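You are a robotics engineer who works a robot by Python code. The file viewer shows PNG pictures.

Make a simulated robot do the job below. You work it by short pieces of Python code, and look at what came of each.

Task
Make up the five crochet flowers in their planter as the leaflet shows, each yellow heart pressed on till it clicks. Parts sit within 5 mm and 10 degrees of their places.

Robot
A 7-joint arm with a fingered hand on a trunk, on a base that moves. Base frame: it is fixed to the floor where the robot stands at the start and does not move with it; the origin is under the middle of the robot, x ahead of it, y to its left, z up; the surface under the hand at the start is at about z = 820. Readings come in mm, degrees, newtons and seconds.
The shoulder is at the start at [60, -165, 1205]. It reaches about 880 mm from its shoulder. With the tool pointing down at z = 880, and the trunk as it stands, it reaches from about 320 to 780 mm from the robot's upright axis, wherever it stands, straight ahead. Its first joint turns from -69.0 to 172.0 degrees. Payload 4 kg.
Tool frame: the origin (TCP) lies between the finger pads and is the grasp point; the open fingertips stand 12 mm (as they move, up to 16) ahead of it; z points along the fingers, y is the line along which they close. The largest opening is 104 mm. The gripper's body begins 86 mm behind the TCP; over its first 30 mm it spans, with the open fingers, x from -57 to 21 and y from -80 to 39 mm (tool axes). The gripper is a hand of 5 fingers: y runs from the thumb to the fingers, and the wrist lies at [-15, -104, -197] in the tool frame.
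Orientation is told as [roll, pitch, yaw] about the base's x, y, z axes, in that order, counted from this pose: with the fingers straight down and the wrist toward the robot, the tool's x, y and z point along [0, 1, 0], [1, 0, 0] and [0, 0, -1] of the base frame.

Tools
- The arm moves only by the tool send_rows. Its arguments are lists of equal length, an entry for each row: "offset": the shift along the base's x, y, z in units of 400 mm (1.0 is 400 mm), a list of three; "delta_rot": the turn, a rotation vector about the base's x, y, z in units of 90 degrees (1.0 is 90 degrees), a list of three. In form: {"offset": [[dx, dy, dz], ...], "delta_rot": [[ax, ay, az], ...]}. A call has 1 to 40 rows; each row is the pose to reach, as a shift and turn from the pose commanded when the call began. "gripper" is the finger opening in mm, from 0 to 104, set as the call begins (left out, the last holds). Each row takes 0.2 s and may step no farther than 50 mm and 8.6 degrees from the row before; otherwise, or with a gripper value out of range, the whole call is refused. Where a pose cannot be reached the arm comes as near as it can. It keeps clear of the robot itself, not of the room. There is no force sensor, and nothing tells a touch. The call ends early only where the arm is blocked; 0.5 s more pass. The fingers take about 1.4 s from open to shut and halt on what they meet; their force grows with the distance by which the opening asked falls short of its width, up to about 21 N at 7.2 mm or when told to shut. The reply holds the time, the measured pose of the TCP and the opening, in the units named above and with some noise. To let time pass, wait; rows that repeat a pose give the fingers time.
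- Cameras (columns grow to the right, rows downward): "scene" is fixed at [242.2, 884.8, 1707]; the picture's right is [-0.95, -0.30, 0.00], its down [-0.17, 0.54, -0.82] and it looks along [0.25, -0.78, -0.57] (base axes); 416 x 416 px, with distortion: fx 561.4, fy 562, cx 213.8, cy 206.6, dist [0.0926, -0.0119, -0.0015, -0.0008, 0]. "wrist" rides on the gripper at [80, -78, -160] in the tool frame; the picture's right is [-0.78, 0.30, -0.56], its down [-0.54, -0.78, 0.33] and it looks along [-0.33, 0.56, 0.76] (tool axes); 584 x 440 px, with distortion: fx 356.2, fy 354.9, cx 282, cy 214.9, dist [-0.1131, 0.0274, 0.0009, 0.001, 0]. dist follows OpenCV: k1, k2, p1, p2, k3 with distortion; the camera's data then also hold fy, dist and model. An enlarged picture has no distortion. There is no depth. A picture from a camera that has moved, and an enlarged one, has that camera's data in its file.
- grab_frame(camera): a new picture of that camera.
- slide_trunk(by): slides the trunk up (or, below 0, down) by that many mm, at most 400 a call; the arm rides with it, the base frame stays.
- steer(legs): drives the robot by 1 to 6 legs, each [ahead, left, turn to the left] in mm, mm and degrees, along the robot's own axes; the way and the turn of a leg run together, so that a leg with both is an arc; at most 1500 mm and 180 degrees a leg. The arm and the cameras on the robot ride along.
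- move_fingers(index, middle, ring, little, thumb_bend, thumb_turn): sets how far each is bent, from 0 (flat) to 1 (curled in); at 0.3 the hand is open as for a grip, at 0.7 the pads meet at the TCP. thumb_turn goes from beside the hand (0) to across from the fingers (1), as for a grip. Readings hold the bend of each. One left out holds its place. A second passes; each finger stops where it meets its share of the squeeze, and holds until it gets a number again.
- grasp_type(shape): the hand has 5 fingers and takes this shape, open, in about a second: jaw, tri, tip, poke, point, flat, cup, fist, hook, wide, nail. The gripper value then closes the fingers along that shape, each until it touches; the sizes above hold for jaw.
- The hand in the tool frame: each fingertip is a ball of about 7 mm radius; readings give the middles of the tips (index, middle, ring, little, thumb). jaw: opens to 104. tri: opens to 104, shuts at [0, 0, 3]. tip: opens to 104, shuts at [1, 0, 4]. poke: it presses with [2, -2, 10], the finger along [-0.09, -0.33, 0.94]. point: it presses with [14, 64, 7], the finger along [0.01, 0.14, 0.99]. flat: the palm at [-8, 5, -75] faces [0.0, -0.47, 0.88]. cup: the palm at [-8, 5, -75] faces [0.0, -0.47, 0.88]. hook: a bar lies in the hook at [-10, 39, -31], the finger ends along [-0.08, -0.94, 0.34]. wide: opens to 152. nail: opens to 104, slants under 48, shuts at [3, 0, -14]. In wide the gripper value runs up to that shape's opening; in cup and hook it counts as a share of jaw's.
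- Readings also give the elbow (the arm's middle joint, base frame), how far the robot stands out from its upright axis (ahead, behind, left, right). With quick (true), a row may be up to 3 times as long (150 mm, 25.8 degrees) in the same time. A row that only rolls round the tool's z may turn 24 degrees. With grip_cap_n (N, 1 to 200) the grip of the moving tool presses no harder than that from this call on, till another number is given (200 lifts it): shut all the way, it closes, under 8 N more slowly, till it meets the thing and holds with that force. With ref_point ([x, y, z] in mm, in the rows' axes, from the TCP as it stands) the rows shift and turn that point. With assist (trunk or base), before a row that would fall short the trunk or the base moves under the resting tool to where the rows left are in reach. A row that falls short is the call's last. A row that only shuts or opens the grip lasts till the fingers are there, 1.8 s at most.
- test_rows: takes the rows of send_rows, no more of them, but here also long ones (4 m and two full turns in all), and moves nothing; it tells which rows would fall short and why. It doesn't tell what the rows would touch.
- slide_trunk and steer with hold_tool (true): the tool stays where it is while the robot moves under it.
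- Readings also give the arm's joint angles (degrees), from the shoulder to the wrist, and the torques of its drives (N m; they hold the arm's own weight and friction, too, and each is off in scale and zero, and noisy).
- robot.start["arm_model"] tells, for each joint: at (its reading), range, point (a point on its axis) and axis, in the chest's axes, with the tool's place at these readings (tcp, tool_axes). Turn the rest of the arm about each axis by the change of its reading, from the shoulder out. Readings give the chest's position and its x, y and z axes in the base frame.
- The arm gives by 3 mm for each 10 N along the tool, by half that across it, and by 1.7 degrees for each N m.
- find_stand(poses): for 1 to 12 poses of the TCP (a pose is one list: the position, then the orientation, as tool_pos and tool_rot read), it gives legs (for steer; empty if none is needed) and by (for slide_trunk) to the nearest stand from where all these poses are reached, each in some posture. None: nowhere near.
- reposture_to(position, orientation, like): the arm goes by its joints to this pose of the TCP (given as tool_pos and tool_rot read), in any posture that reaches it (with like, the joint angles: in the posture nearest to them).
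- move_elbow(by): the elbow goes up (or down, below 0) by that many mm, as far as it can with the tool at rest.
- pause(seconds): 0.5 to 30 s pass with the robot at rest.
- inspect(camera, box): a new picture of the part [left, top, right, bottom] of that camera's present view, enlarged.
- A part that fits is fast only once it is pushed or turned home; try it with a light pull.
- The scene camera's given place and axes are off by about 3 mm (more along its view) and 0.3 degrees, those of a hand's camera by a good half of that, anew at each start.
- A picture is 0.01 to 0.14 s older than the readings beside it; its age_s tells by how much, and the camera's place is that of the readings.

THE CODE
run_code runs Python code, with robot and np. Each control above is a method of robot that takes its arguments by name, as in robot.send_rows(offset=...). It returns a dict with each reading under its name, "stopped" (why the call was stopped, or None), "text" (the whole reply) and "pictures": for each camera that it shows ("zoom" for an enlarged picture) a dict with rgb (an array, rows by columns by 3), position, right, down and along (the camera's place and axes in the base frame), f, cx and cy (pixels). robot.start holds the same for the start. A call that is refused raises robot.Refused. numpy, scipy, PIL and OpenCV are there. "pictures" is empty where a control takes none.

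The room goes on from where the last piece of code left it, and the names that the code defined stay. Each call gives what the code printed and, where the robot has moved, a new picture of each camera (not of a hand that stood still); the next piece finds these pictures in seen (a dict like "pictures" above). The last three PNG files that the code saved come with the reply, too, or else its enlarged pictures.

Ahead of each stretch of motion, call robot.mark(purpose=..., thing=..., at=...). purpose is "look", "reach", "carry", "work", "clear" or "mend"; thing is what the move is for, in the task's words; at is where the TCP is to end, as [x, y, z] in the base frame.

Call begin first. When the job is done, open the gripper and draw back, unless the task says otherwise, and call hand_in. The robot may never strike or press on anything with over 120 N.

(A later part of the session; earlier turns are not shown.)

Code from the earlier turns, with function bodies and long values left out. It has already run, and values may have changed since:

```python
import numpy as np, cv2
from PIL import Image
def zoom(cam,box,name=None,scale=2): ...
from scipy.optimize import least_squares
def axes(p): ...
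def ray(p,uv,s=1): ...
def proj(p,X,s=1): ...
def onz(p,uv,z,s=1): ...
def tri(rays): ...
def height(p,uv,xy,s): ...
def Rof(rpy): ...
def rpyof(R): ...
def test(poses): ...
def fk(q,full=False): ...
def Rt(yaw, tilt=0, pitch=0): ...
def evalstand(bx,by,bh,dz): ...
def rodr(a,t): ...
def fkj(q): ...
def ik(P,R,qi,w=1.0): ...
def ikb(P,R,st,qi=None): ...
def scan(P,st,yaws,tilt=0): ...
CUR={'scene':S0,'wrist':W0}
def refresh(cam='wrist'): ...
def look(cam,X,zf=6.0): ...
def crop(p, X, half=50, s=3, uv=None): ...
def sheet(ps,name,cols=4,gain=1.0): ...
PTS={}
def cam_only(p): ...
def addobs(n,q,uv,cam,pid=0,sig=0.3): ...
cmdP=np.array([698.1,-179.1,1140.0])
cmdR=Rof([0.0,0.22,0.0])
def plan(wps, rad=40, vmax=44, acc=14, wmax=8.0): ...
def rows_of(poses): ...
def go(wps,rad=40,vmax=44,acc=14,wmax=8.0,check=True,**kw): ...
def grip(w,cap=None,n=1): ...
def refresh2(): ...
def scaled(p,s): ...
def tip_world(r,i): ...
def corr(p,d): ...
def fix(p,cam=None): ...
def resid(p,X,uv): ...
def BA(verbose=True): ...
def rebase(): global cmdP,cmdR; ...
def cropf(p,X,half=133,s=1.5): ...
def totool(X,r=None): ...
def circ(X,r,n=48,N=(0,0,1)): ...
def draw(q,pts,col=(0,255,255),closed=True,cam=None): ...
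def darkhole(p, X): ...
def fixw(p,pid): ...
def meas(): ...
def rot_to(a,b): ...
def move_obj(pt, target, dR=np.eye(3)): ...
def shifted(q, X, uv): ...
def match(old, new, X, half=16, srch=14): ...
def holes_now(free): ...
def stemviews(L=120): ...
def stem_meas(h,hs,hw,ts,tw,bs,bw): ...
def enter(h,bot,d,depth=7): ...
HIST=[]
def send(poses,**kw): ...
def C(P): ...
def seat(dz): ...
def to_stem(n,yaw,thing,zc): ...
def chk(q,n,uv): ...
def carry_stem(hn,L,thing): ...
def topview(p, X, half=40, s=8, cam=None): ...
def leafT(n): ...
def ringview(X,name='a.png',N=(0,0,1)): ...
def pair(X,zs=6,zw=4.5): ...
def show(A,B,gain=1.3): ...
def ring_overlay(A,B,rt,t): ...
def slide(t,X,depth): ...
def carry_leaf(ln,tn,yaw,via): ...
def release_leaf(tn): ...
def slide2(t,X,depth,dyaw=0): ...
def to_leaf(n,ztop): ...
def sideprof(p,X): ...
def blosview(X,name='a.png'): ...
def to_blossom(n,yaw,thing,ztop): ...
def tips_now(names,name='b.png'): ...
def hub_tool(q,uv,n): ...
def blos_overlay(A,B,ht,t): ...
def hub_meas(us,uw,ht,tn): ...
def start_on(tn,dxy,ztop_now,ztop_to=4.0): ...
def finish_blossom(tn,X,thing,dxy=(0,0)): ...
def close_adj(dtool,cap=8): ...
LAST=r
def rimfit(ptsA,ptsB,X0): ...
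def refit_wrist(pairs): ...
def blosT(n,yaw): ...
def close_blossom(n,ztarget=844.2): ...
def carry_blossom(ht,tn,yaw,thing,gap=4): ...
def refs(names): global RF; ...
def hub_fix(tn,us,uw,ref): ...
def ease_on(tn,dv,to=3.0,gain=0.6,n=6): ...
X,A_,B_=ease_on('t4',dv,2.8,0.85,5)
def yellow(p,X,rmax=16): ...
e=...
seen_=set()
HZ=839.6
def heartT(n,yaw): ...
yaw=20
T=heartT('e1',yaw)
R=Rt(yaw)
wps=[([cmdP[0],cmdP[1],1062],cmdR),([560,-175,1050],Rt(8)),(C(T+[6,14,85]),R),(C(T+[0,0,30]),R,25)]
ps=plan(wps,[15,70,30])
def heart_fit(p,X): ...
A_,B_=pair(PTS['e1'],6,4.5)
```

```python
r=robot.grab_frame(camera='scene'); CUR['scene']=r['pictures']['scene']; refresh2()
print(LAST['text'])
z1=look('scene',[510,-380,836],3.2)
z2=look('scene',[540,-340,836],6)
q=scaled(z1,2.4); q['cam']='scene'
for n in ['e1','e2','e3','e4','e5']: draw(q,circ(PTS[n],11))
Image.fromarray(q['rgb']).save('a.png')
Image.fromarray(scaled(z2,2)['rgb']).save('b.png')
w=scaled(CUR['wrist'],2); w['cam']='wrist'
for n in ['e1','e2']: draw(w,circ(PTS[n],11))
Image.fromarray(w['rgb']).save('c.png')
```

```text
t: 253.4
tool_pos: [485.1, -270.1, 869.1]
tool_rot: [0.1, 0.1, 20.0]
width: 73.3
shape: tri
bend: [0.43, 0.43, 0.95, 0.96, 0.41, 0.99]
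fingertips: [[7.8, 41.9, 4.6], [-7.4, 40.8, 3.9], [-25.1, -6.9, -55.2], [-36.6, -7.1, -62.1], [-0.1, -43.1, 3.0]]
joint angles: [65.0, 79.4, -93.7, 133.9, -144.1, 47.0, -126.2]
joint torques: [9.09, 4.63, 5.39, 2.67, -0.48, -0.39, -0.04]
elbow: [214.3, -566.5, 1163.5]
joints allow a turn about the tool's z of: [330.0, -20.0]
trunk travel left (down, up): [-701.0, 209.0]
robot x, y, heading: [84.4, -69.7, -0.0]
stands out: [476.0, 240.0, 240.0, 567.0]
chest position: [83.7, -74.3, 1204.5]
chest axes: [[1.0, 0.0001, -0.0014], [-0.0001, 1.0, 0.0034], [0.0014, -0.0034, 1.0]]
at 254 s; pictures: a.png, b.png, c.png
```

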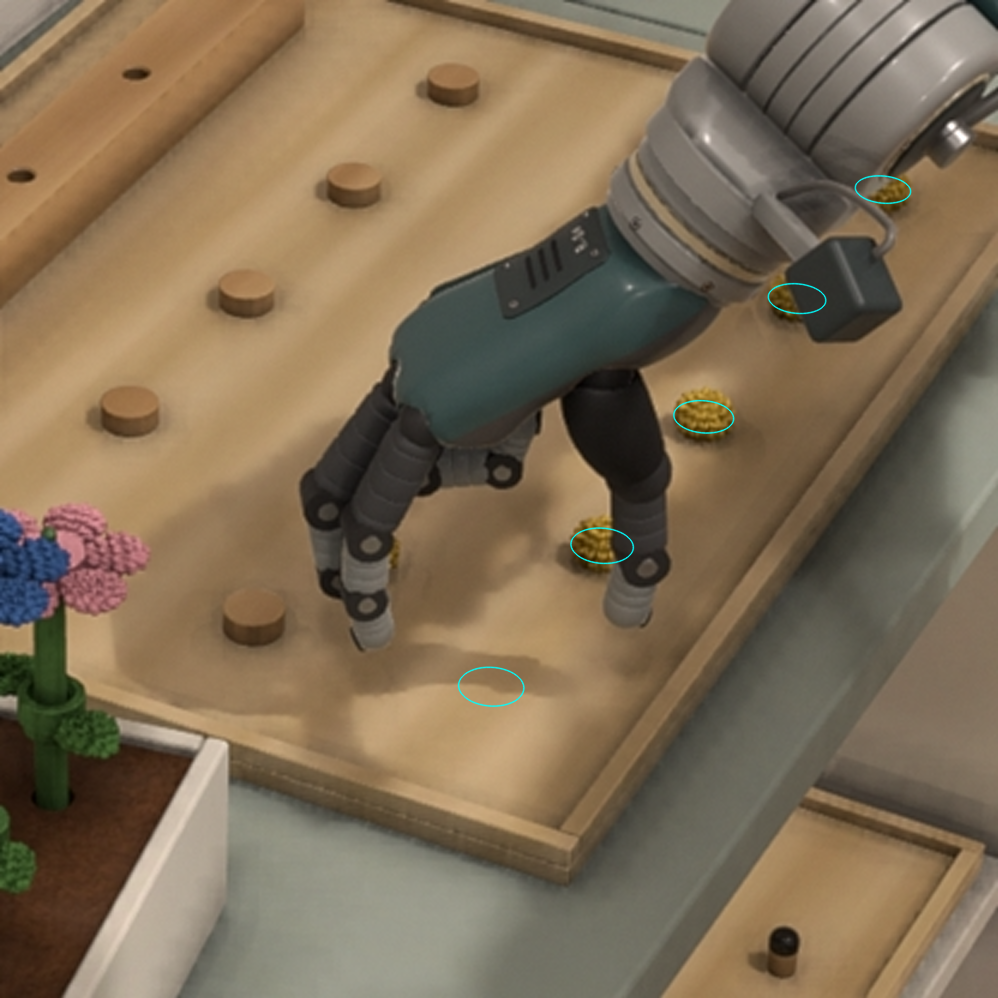

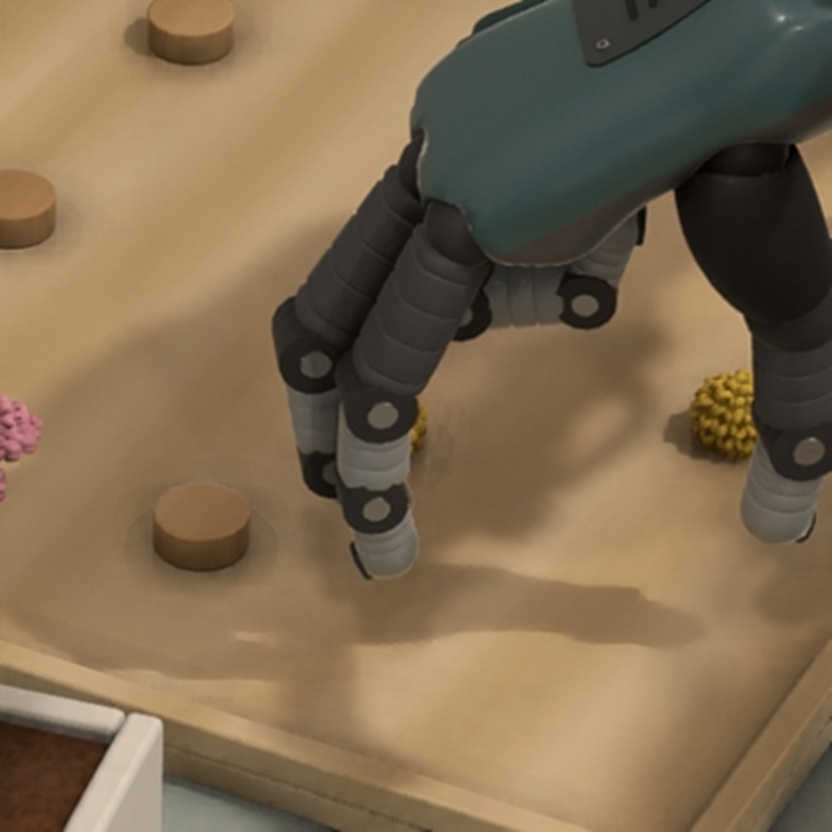

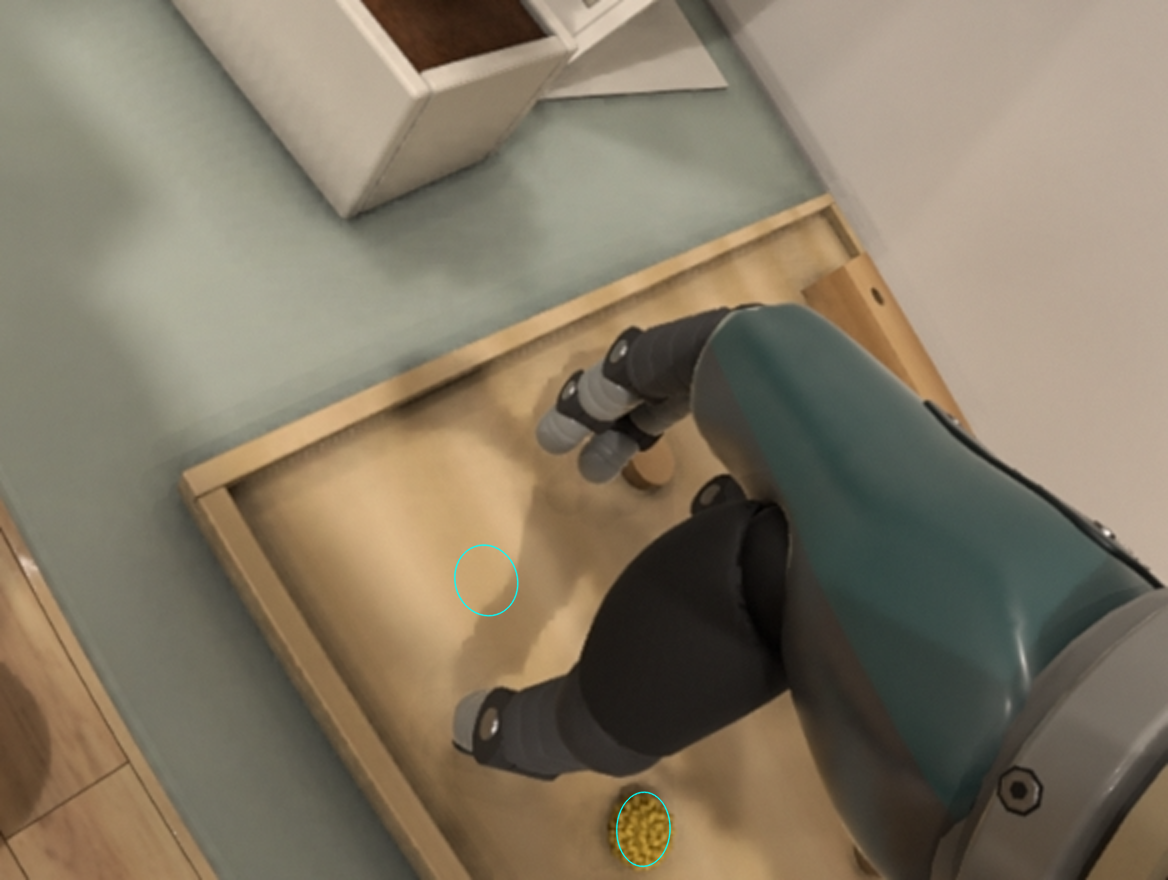

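```python
z2=look('scene',[540,-340,836],6); pf=fix(z2)
E=onz(pf,(427/2,426/2),835.55); Xn=E-11.0*np.array(pf['right'])*[1,1,0]; print(E,Xn,Xn-PTS['e1'])
z=look('scene',[590,25,960],3.4); q=scaled(z,2.4); q['cam']='scene'
for n in ['t1','t2','t3','t4','t5']: draw(q,PTS[n])
Image.fromarray(q['rgb']).save('a.png')
w=scaled(CUR['wrist'],2); w['cam']='wrist'; draw(w,circ(Xn,11)); Image.fromarray(w['rgb']).save('c.png')
for yw in (20,10,0,-10):
    Tn=np.array([Xn[0],Xn[1],HZ]); print(yw,test([(C(Tn+[0,0,30]),Rt(yw)),(C(Tn),Rt(yw))])['text'][:200])
```

```text
[ 535.45 -337.    835.55] [ 545.94 -333.68  835.55] [ 59.99 -64.03   0.  ]
20 every row is in reach
fingertips at the last pose, as now bent (base frame): [[583.0, -312.0, 836.0], [588.0, -327.0, 836.0], [548.0, -359.0, 895.0], [552.0, -371.0, 902.0], [506.0, -349.0, 837.0]]
10 every row is in reach
fingertips at the last pose, as now bent (base frame): [[586.0, -318.0, 836.0], [589.0, -334.0, 836.0], [544.0, -359.0, 895.0], [545.0, -371.0, 902.0], [504.0, -341.0, 837.0]]
0 every row is in reach
fingertips at the last pose, as now bent (base frame): [[588.0, -325.0, 836.0], [588.0, -341.0, 836.0], [539.0, -359.0, 895.0], [538.0, -371.0, 902.0], [503.0, -334.0, 837.0]]
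-10 every row is in reach
fingertips at the last pose, as now bent (base frame): [[589.0, -333.0, 836.0], [586.0, -349.0, 836.0], [535.0, -357.0, 895.0], [532.0, -369.0, 902.0], [504.0, -326.0, 837.0]]
at 254 s; pictures: scene, wrist, a.png, c.png
```

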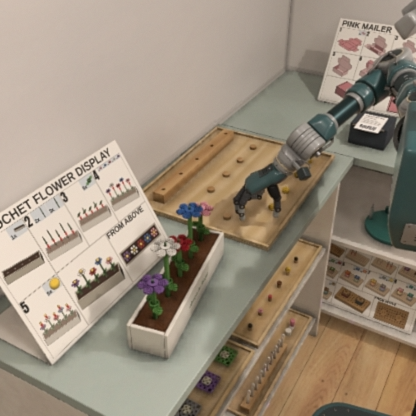

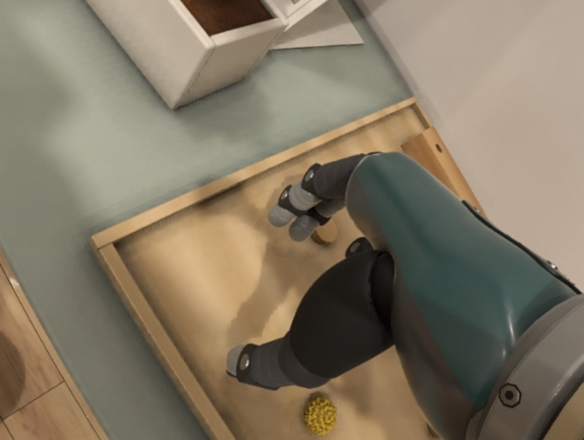

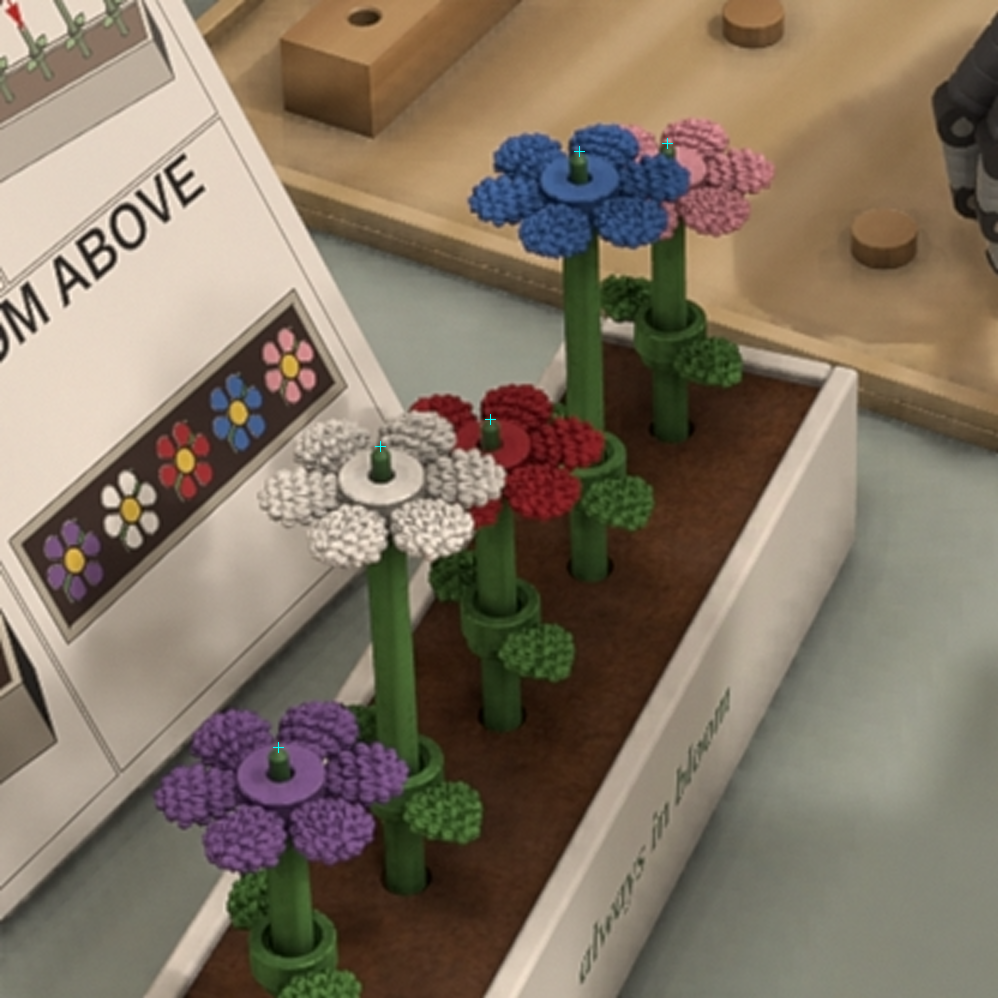

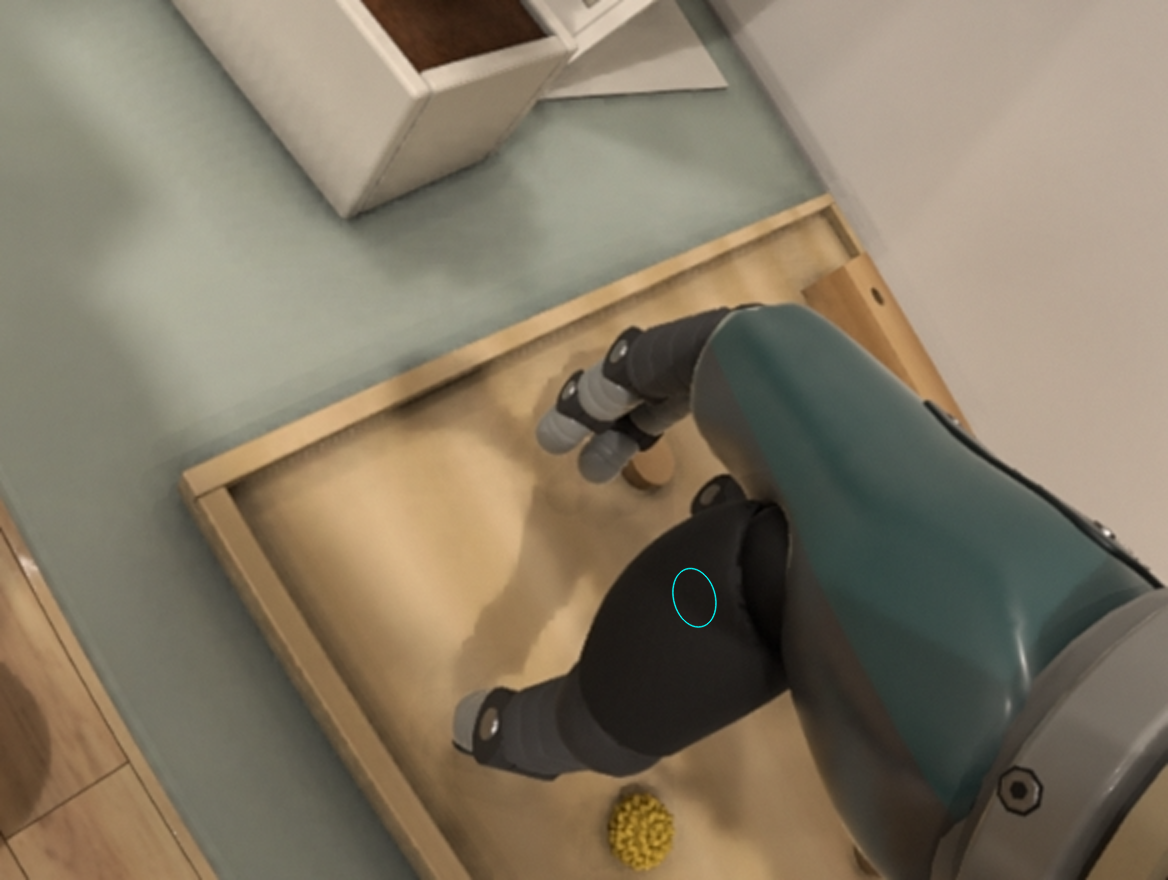

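```python
PTS['e1']=Xn.copy(); yaw=12
T=heartT('e1',yaw); R=Rt(yaw)
robot.mark(purpose='reach',thing='first yellow heart, at its new place',at=T.tolist())
go([(C(T+[0,0,28]),R)],vmax=30,acc=10,gripper=38); refresh2()
A_,B_=pair(PTS['e1'],6,4.5)
try:
    ua,ea,ca=heart_fit(A_,PTS['e1']); ub,eb,cb=heart_fit(B_,PTS['e1'])
    X,e=tri([ray(A_,ua),ray(B_,ub)]); print(ea,eb,X,e,X-PTS['e1'],'tool',totool(X),onz(A_,ua,835.55),onz(B_,ub,835.55))
except Exception as ex: print(ex)
show(A_,B_)
```

```text
t 255.5 rows 6 stopped None pos [545.3, -335.2, 867.7] rot [-0.2, 0.2, 12.3] err [ 1.64 -2.15  2.5 ] [-0.24  0.15  0.3 ] w 36.9 
  q [67.7, 79.0, -92.9, 121.0, -135.8, 42.9, -131.1] tq [10.16, 4.5, 6.37, 1.38, -0.38, -0.58, -0.05] 
  tips [[8.7, 26.0, 4.3], [-7.6, 26.0, 4.5], [-25.1, -6.9, -55.2], [-36.3, -8.3, -62.0], [0.4, -26.6, 3.1]]
(np.float64(19.669697413883778), np.float64(21.594820628422216), 91.86692810058594) (np.float64(21.937365036427103), np.float64(23.135837601730938), 3.572403907775879) [ 546.09 -334.5   835.43] [0.51, 0.51] [ 0.15 -0.82 -0.12] tool [ 0.63  1.04 32.27] [ 546.58 -334.71  835.55] [ 545.47 -334.33  835.55]
at 255 s; pictures: scene, wrist, a.png
```

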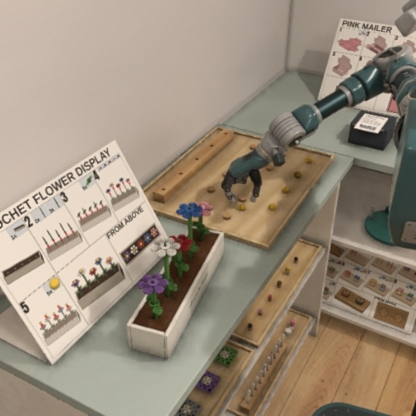

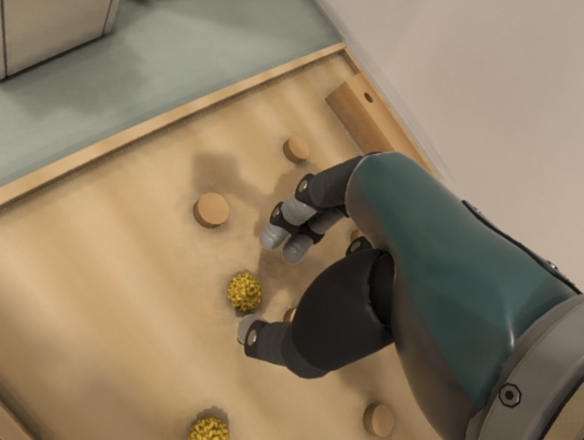

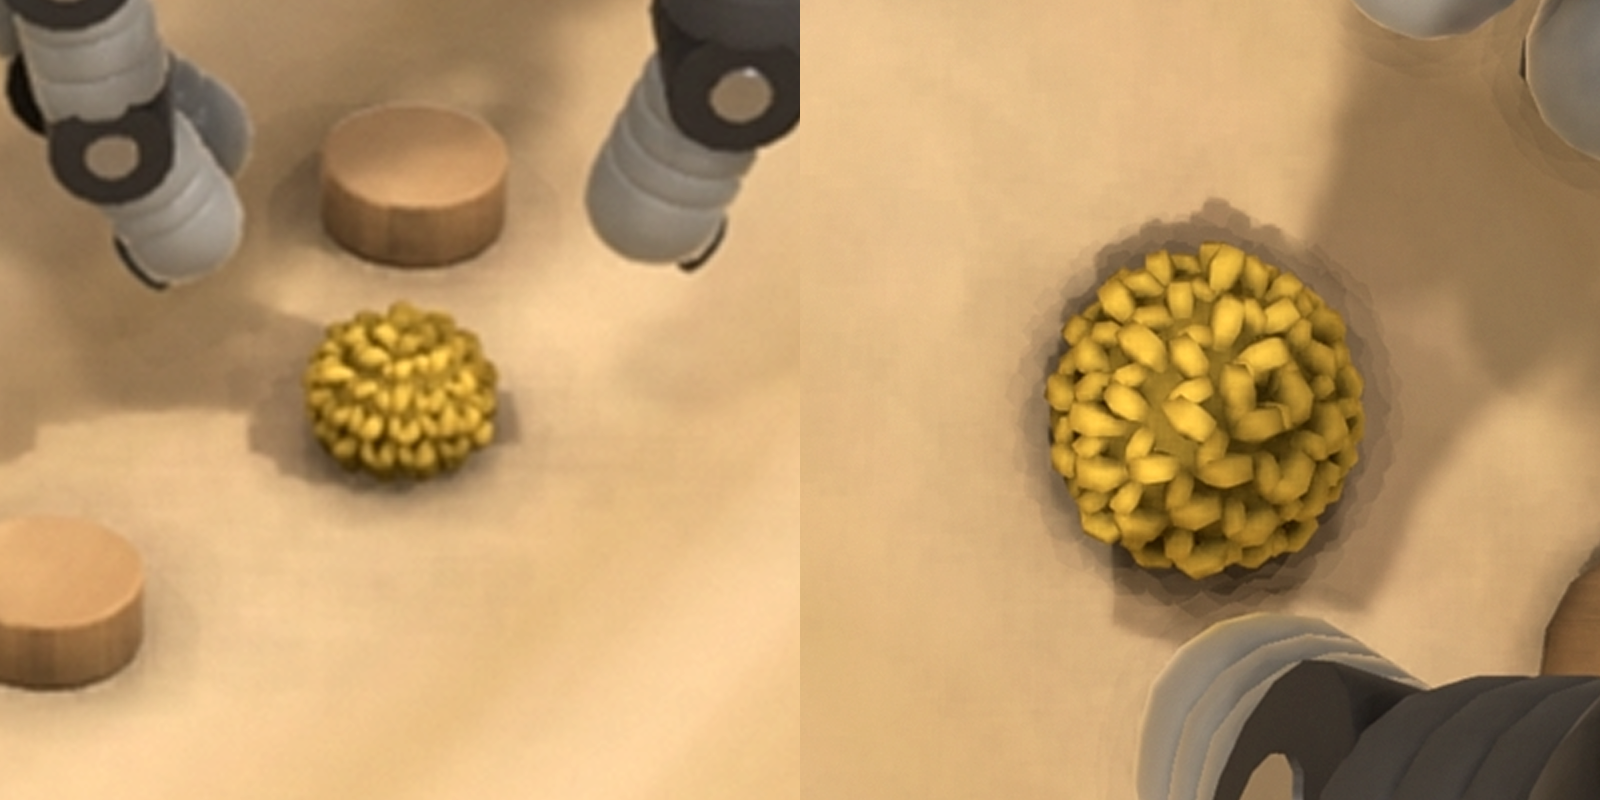

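```python
Xh=np.array([546.0,-334.5,835.5]); PTS['e1']=Xh
Xb=onz(B_,ub,835.55)
print('top ring expected',[proj(B_,Xb+[0,0,h]) for h in (6,7,8,9)],'seen (470,392); centre',ub)
P,Rm=meas()
T=heartT('e1',yaw)
tgt=cmdP+(T-P)+[0,0.4,0]
print(tgt,C(T))
go([(tgt,cmdR)],vmax=12,acc=5); refresh2()
A_,B_=pair(PTS['e1'],6,4.0)
ua,ea,ca=heart_fit(A_,PTS['e1']); ub,eb,cb=heart_fit(B_,PTS['e1'])
X,e=tri([ray(A_,ua),ray(B_,ub)]); print(ea,eb,X,e,X-PTS['e1'],'tool',totool(X),totool(onz(B_,ub,835.55)))
show(A_,B_)
```

```text
top ring expected [array([446.07, 397.62]), array([453.21, 395.13]), array([460.39, 392.62]), array([467.62, 390.1 ])] seen (470,392); centre (404.31756591796875, 412.1813049316406)
[ 543.58 -332.11  837.1 ] [ 543.72 -333.87  837.2 ]
t 256.7 rows 5 stopped None pos [545.6, -333.2, 840.1] rot [-0.2, 0.1, 12.3] err [ 2.02 -1.09  3.  ] [-0.22  0.06  0.3 ] w 36.8 
  q [64.3, 77.1, -93.7, 118.5, -140.8, 40.3, -127.9] tq [9.06, 4.75, 5.43, 1.87, -0.45, -0.32, -0.04] 
  tips [[8.7, 26.0, 4.3], [-7.6, 26.0, 4.5], [-25.1, -6.9, -55.2], [-36.3, -8.3, -62.0], [0.4, -26.6, 3.1]]
(np.float64(19.920331331217305), np.float64(21.81191617288052), 96.84477996826172) (np.float64(21.59327669987555), np.float64(22.963849641585504), 177.80142211914062) [ 546.4  -334.7   835.51] [0.18, 0.18] [ 0.4  -0.2   0.01] tool [-1.62  0.47  4.59] [-1.5   0.28  4.55]
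at 257 s; pictures: scene, wrist, a.png
```

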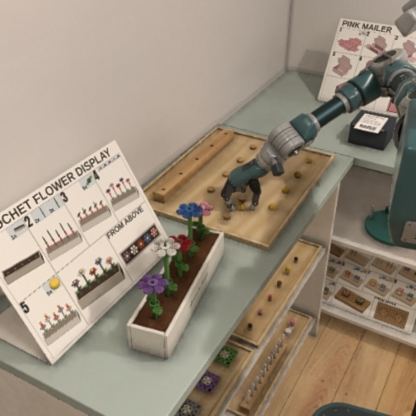

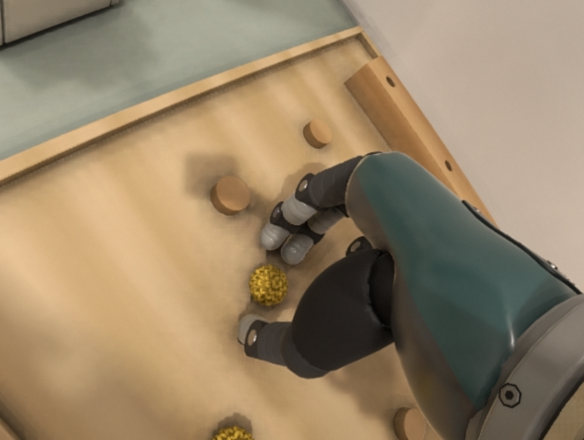

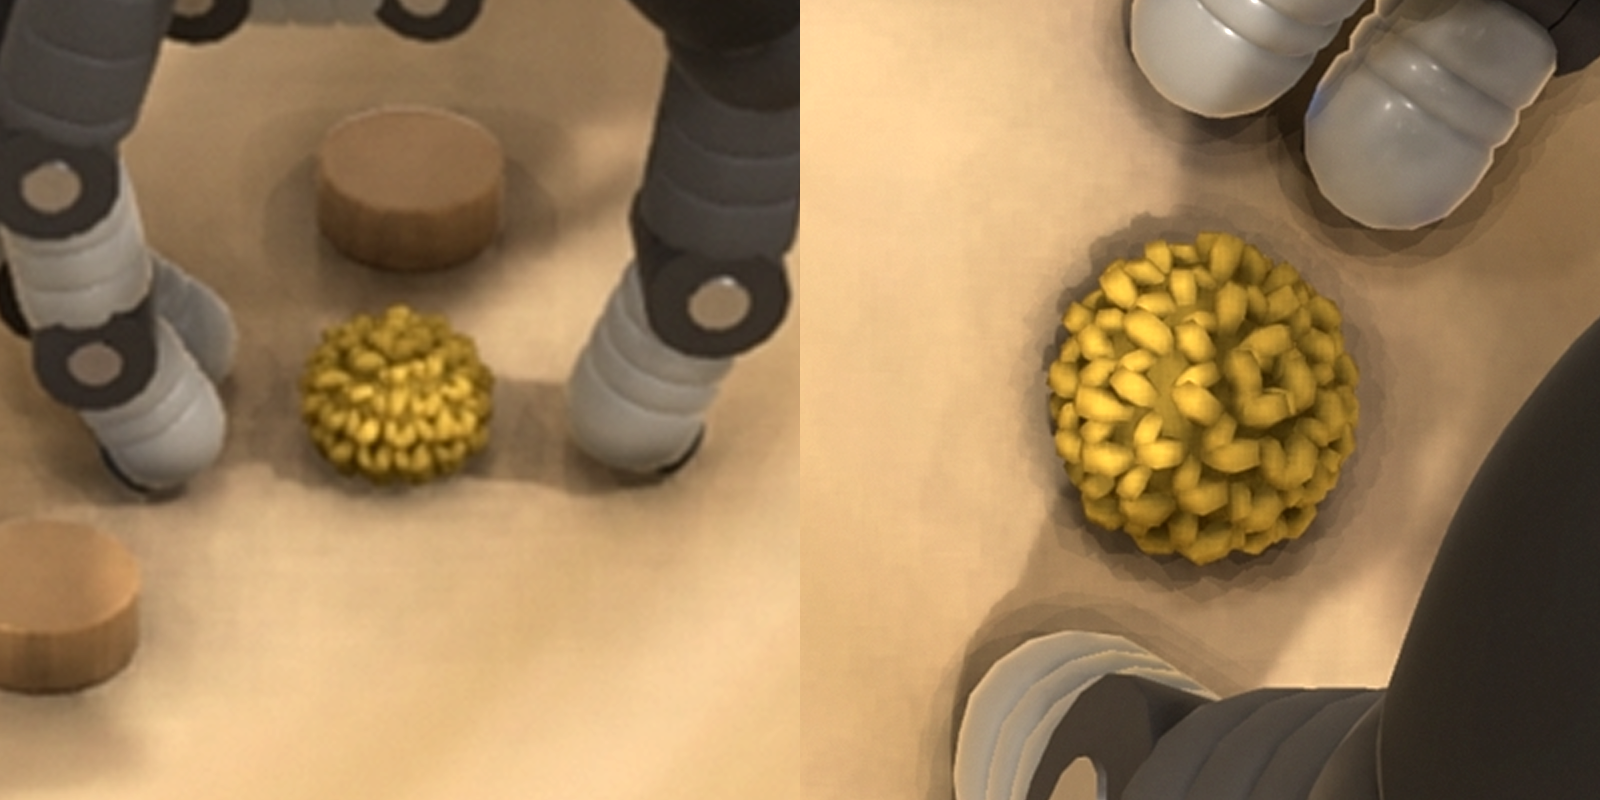

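```python
P,Rm=meas()
d=Rm@np.array([-1.5,0,0])+[0,0,-1.1]
send([(cmdP+d*0.6,cmdR),(cmdP+d,cmdR)])
grip(0,7,n=3); refresh2()
def heart_now(X0,zs=6,zw=4.0,name='a.png'):
    global A_,B_,ua,ub
    A_,B_=pair(X0,zs,zw); X=None
    try:
        ua,ea,ca=heart_fit(A_,X0); ub,eb,cb=heart_fit(B_,X0)
        X,e=tri([ray(A_,ua),ray(B_,ub)]); print('ell',np.round(ea,1),np.round(eb,1),'X',X,e,'tool',totool(X))
        cv2.polylines(A_['rgb'],[ca],True,(255,0,255),1); cv2.polylines(B_['rgb'],[cb],True,(255,0,255),1)
        draw(B_,X+[0,0,9.3]); draw(A_,X+[0,0,9.3])
    except Exception as ex: print(ex)
    sheet([A_,B_],name,gain=1.3); return X
X=heart_now(PTS['e1'])
```

```text
t 257.6 rows 2 stopped None pos [545.6, -333.6, 839.1] rot [0.0, 0.2, 12.4] err [ 1.71 -0.02  3.09] [-0.04  0.2   0.4 ] w 38.4 
  q [64.3, 77.2, -93.7, 118.2, -140.5, 39.8, -128.3] tq [8.09, 5.46, 5.06, 0.84, -0.35, -0.21, -0.02] 
  tips [[8.9, 25.6, 3.4], [-7.6, 26.0, 4.5], [-25.1, -6.9, -55.2], [-36.3, -8.3, -62.0], [0.4, -26.6, 3.1]]
t 258.9 rows 3 stopped None pos [544.9, -334.6, 840.6] rot [0.1, 0.3, 12.3] err [ 1.01 -1.02  4.59] [0.03 0.31 0.3 ] w 11.9 
  q [64.4, 77.2, -93.7, 118.2, -140.1, 39.9, -128.5] tq [7.47, 4.52, 4.29, 0.65, -0.39, -0.17, -0.09] 
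  tips [[8.3, 11.1, 4.0], [-8.3, 12.3, 3.6], [-25.1, -6.9, -55.2], [-36.3, -8.3, -62.0], [0.4, -20.1, 3.7]]
ell [ 19.4  21.1 143.2] [22.3 22.5 54. ] X [ 542.43 -333.39  836.21] [0.24, 0.24] tool [ 1.7  -2.13  4.41]
at 259 s; pictures: scene, wrist, a.png
```

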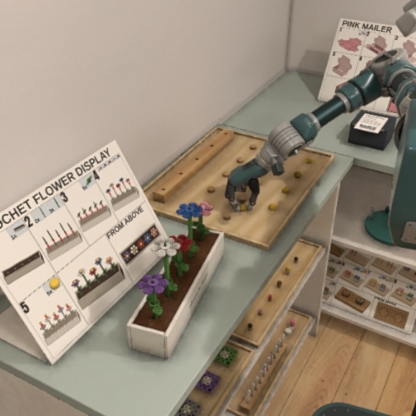

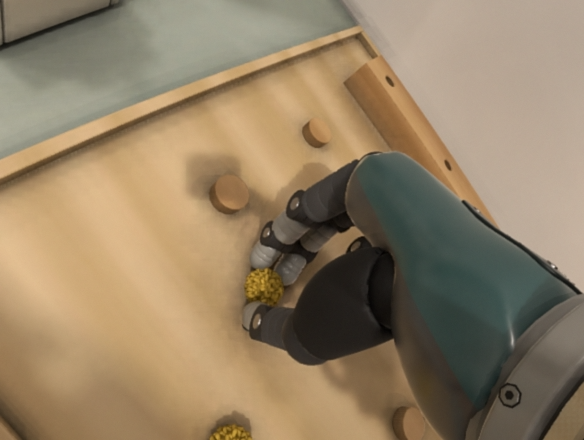

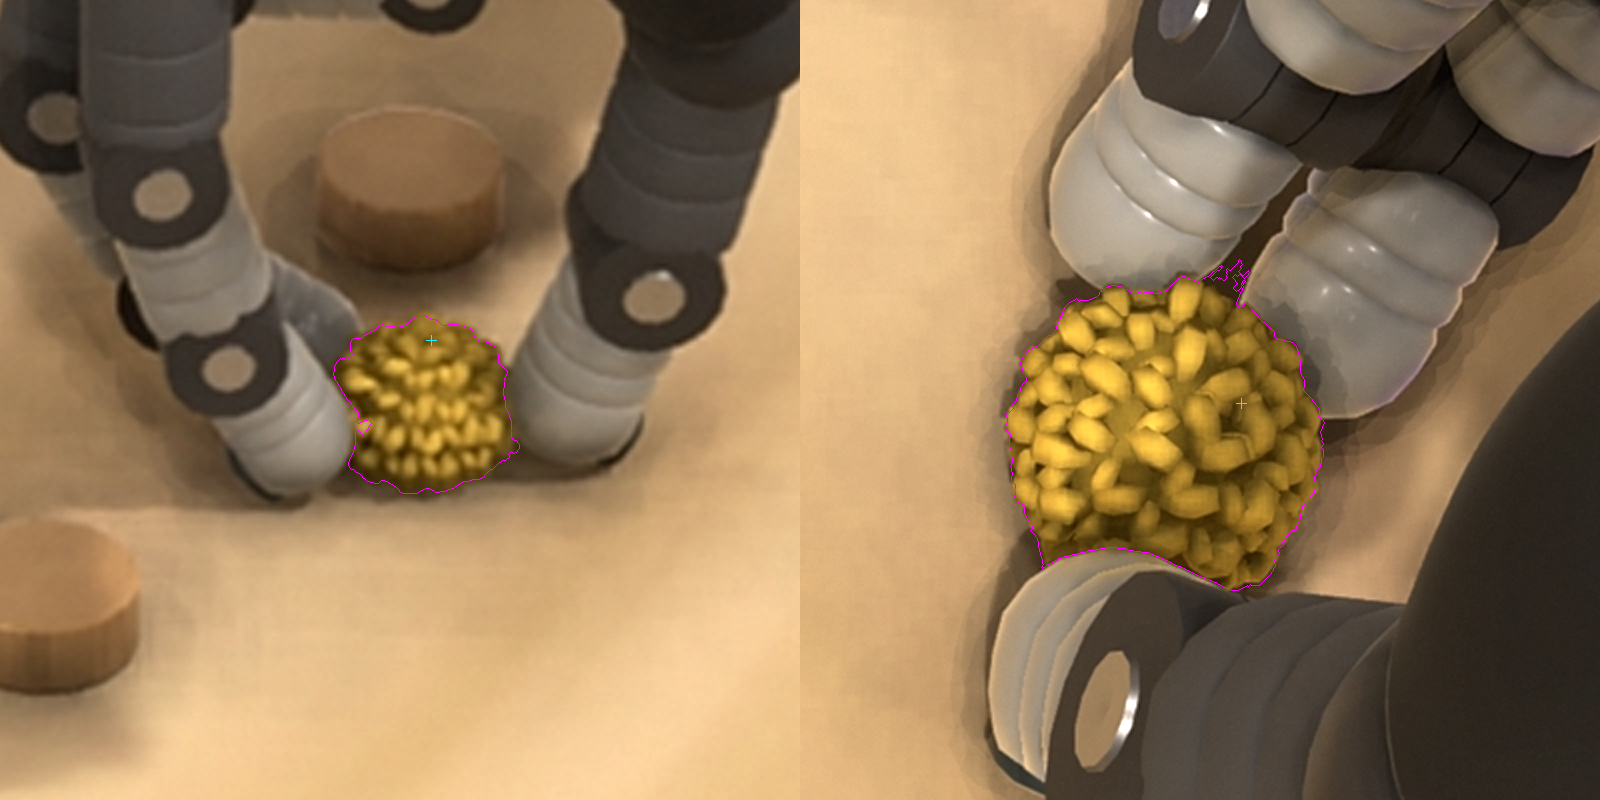

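```python
HA,HB=11.0,9.4
def ell_sil(p,X,ax=(0,0,1),n=180,a=None,b=None):
    a=a or HA; b=b or HB
    ax=np.array(ax,float); ax/=np.linalg.norm(ax); M=a*np.eye(3)+(b-a)*np.outer(ax,ax); Mi=np.linalg.inv(M)
    o=Mi@(np.array(p['position'])-X); d=np.linalg.norm(o); c=o/d/d; r=np.sqrt(1-1/d**2)
    N=o/d; u=np.cross(N,[0.3,0.5,0.8]); u/=np.linalg.norm(u); v=np.cross(N,u); t=np.linspace(0,2*np.pi,n,endpoint=False)
    return X+(c+r*(np.outer(np.cos(t),u)+np.outer(np.sin(t),v)))@M.T
def heart_uv(p,X,keep=None):
    # silhouette of known size fitted to the yellow outline; hidden parts drop out as outliers
    m=yellow(p,X); cs,_=cv2.findContours(m.astype(np.uint8),cv2.RETR_EXTERNAL,cv2.CHAIN_APPROX_NONE); c=max(cs,key=len)[:,0,:].astype(float)
    sc=p['f']/((np.array(X)-p['position'])@axes(p)[2]); c0=proj(p,X); S=proj(p,ell_sil(p,np.array(X)))-c0
    th=np.arctan2(S[:,1],S[:,0]); o=np.argsort(th); rr=np.hypot(*S.T)[o]; th=th[o]
    def res(x):
        d=c-x; return (np.hypot(*d.T)-np.interp(np.arctan2(d[:,1],d[:,0]),th,rr,period=2*np.pi))/sc
    g=np.arange(-3.5,3.6,0.25)*sc; cm=(c.min(0)+c.max(0))/2
    def cost(x):
        r=res(x); return -np.exp(-0.5*(r/0.35)**2).sum()+0.5*np.sum(np.clip(r-0.8,0,1))
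    x=min(((cost(cm+[i,j]),i,j) for i in g for j in g)); x=cm+x[1:]
    for _ in range(3):
        k=np.abs(res(x))<0.75; x=least_squares(lambda x:res(x)[k],x).x
    return x,S+x,round(k.mean(),2),round(res(x)[k].mean(),2)
def heart_now(X0,zs=6,zw=4.0,name='a.png',pin=None):
    global A_,B_,ua,ub
    A_,B_=pair(X0,zs,zw); X=None
    try:
        ua,Sa,ka,ma=heart_uv(A_,X0); ub,Sb,kb,mb=heart_uv(B_,X0)
        X,e=tri([ray(A_,ua),ray(B_,ub)]); print('inl',ka,ma,kb,mb,'X',X,e,'tool',totool(X), '' if pin is None else ('heart-pin',X-PTS[pin]))
        A,B=dict(A_),dict(B_); A['rgb']=A['rgb'].copy(); B['rgb']=B['rgb'].copy()
        for q,S,u in ((A,Sa,ua),(B,Sb,ub)):
            cv2.polylines(q['rgb'],[np.round(S*16).astype(np.int32)],True,(255,0,255),1,cv2.LINE_AA,4)
            o,d=ray(q,u); Xq=o+d*((X-o)@d); draw(q,Xq+[0,0,9.3],(0,0,255))
            if pin: draw(q,PTS[pin])
    except Exception as ex: print('fit failed',ex); A,B=A_,B_
    sheet([A,B],name,gain=1.3); return X
X=heart_now(np.array([542.3,-333.5,835.8]),name='b.png')
HT=totool(X)
def carry_heart(ht,tn,yaw,thing,gap=4,top=1060):
    t=PTS[tn]; R=Rt(yaw); T=t+[0,0,9+gap]-R@ht; y0=rpyof(cmdR)[2]
    wps=[(cmdP+[0,0,45],cmdR),([T[0]-25,-215,top-4],Rt(y0*0.3+yaw*0.7)),(C([T[0],T[1],top+2]),R),(C(T),R,16)]
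    return wps,T
wps,T=carry_heart(HT,'t1',30,'')
ps=plan(wps,[25,70,14],acc=12); print(len(ps),test(ps)['text'])
for P,_ in ps: print(np.round(P),end=' ')
```

```text
inl 0.74 -0.07 0.72 0.18 X [ 542.85 -334.05  835.31] [0.63, 0.63] tool [ 0.97 -1.86  5.3 ] 
20 every row is in reach
fingertips at the last pose, as now bent (base frame): [[602.0, 171.0, 1001.0], [610.0, 156.0, 1001.0], [602.0, 132.0, 1060.0], [607.0, 122.0, 1067.0], [579.0, 147.0, 1001.0]]
[ 544. -334.  846.] [ 544. -333.  867.] [ 546. -322.  898.] [ 552. -299.  933.] [ 557. -274.  968.] [ 563. -250. 1004.] [ 568. -220. 1034.] [ 572. -181. 1052.] [ 575. -138. 1057.] [ 578.  -95. 1057.] [ 581.  -52. 1058.] [ 584.   -9. 1058.] [ 586.   34. 1058.] [ 589.   78. 1059.] [ 592.  119. 1059.] [ 594.  150. 1059.] [ 594.  158. 1043.] [ 594.  158. 1027.] [ 594.  158. 1011.] [ 594.  158. 1002.]
at 259 s; pictures: scene, wrist, b.png
```

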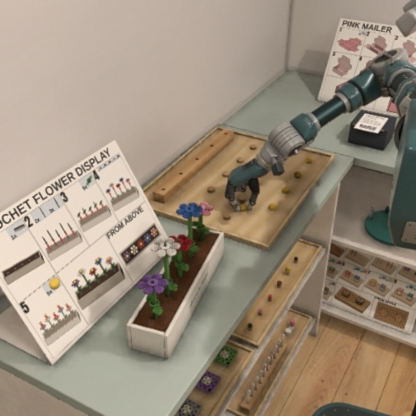

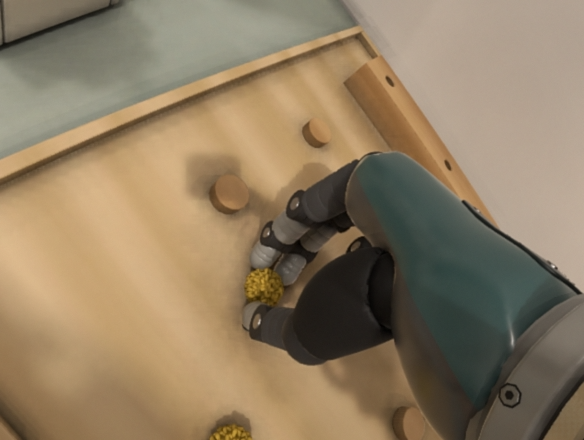

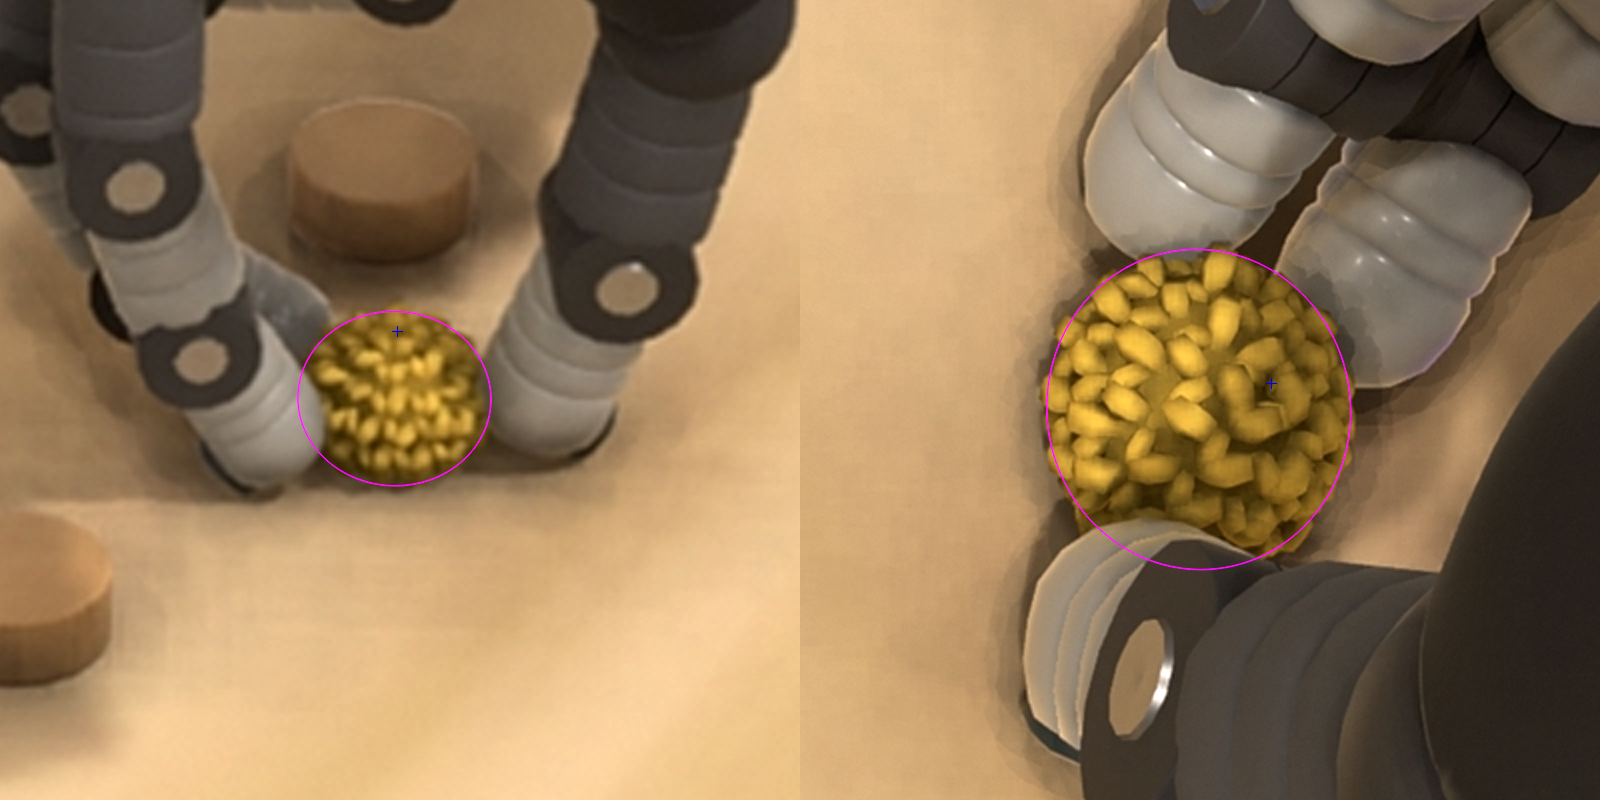

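```python
robot.mark(purpose='carry',thing='first yellow heart to the purple flower',at=(T-[0,0,13]).tolist())
go([(cmdP+[0,0,30],cmdR)],vmax=14,acc=7); refresh2()
P,Rm=meas(); X=heart_now(P+Rm@HT)
```

```text
t 260.0 rows 4 stopped None pos [546.2, -334.5, 868.0] rot [0.0, 0.2, 12.3] err [ 2.31 -0.92  1.99] [-0.04  0.2   0.3 ] w 11.9 
  q [67.0, 79.1, -91.9, 120.7, -135.4, 42.8, -131.7] tq [9.67, 5.41, 5.94, 1.63, -0.35, -0.64, -0.05] 
  tips [[8.3, 11.1, 4.0], [-9.2, 10.7, 4.0], [-24.9, -5.9, -63.6], [-36.4, -7.1, -68.9], [0.4, -16.0, 2.8]]
inl 0.65 -0.16 0.77 0.08 X [ 545.73 -334.21  864.38] [0.06, 0.06] tool [ 0.39 -0.38  3.63]
at 260 s; pictures: scene, wrist, a.png
```

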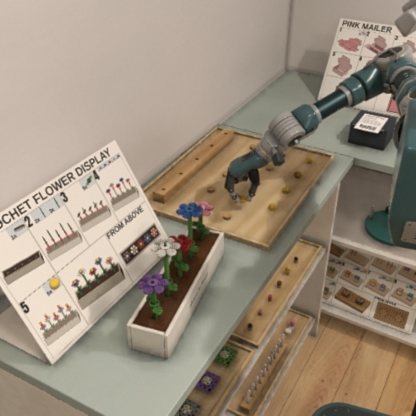

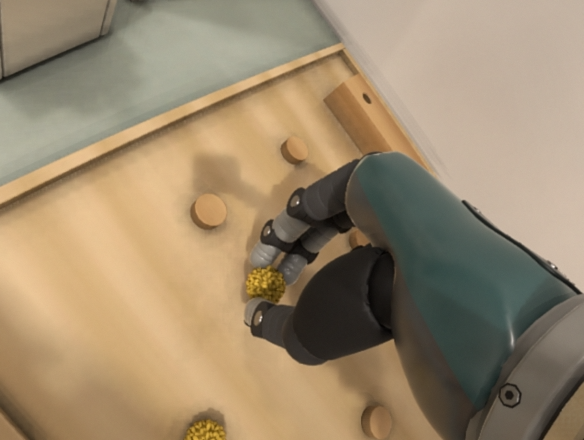

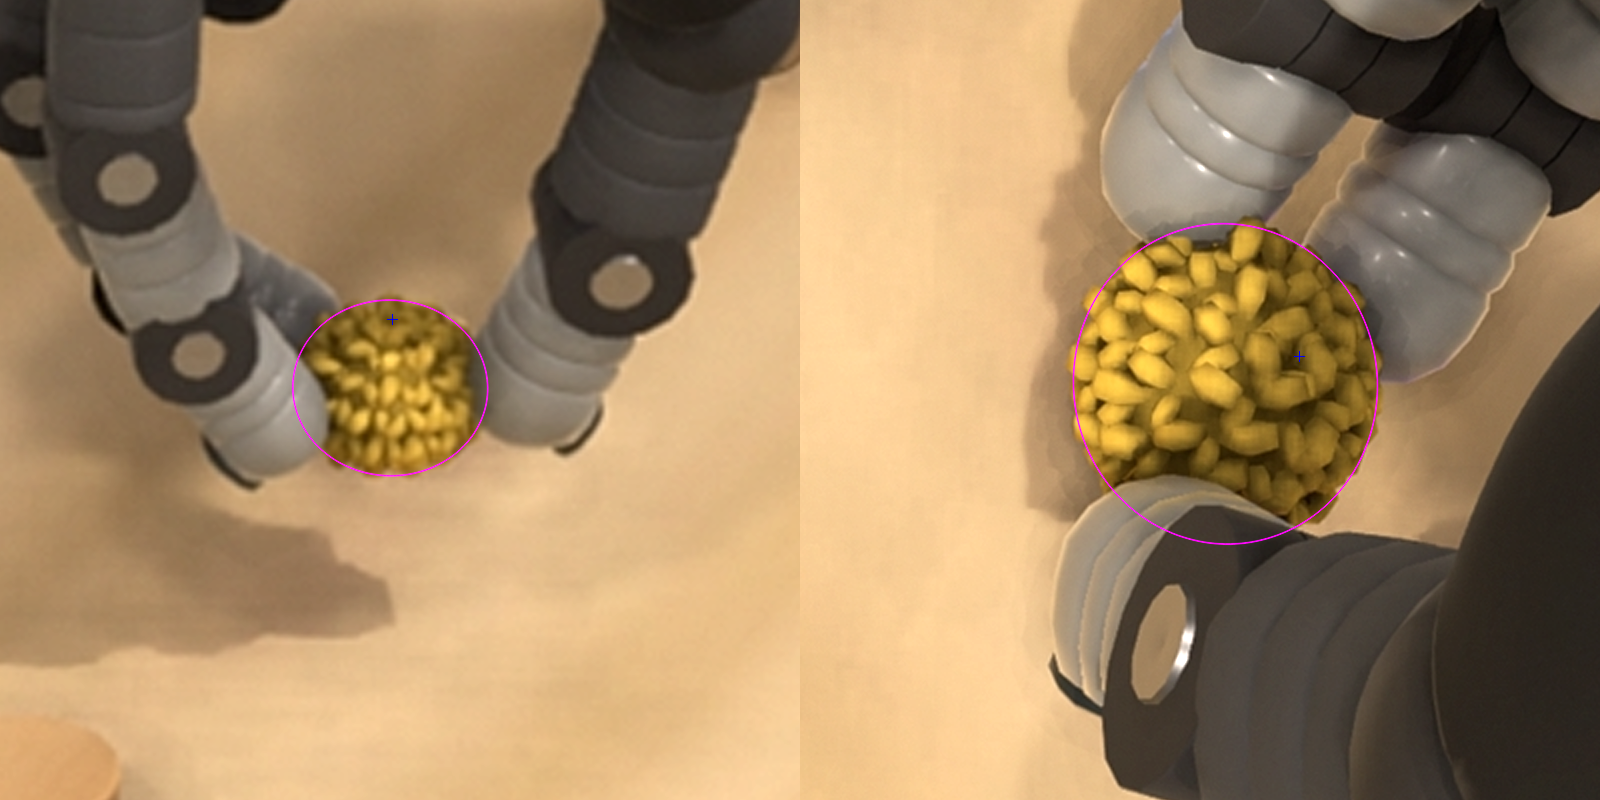

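```python
HT=np.array([0.4,-0.6,3.9])
wps,T=carry_heart(HT,'t1',30,''); wps[0]=(cmdP+[2,4,30],cmdR)
go(wps,rad=[25,70,14],acc=12); refresh2()
P,Rm=meas(); X=heart_now(P+Rm@HT,6,3.3,pin='t1')
refs(['t1','t2','t3'])
```

```text
t 264.4 rows 20 stopped None pos [593.4, 156.6, 1003.5] rot [0.1, 0.1, 30.4] err [ 0.72 -1.12  2.42] [0.04 0.14 0.4 ] w 11.9 
  q [89.4, 2.3, -90.0, 91.3, -123.4, 71.7, -115.9] tq [18.9, -0.21, 7.1, -0.11, -0.74, -0.36, -0.02] 
  tips [[8.3, 11.1, 4.0], [-9.2, 10.7, 4.0], [-25.4, -5.1, -65.2], [-37.1, -6.1, -70.4], [0.4, -16.0, 2.8]]
inl 0.69 -0.21 0.76 0.08 X [593.28 154.58 998.05] [0.0, 0.0] tool [-1.69 -1.11  5.44] ('heart-pin', array([-0.17, -2.39, 11.48]))
['t1', 't2']
at 264 s; pictures: scene, wrist, a.png, b.png
```

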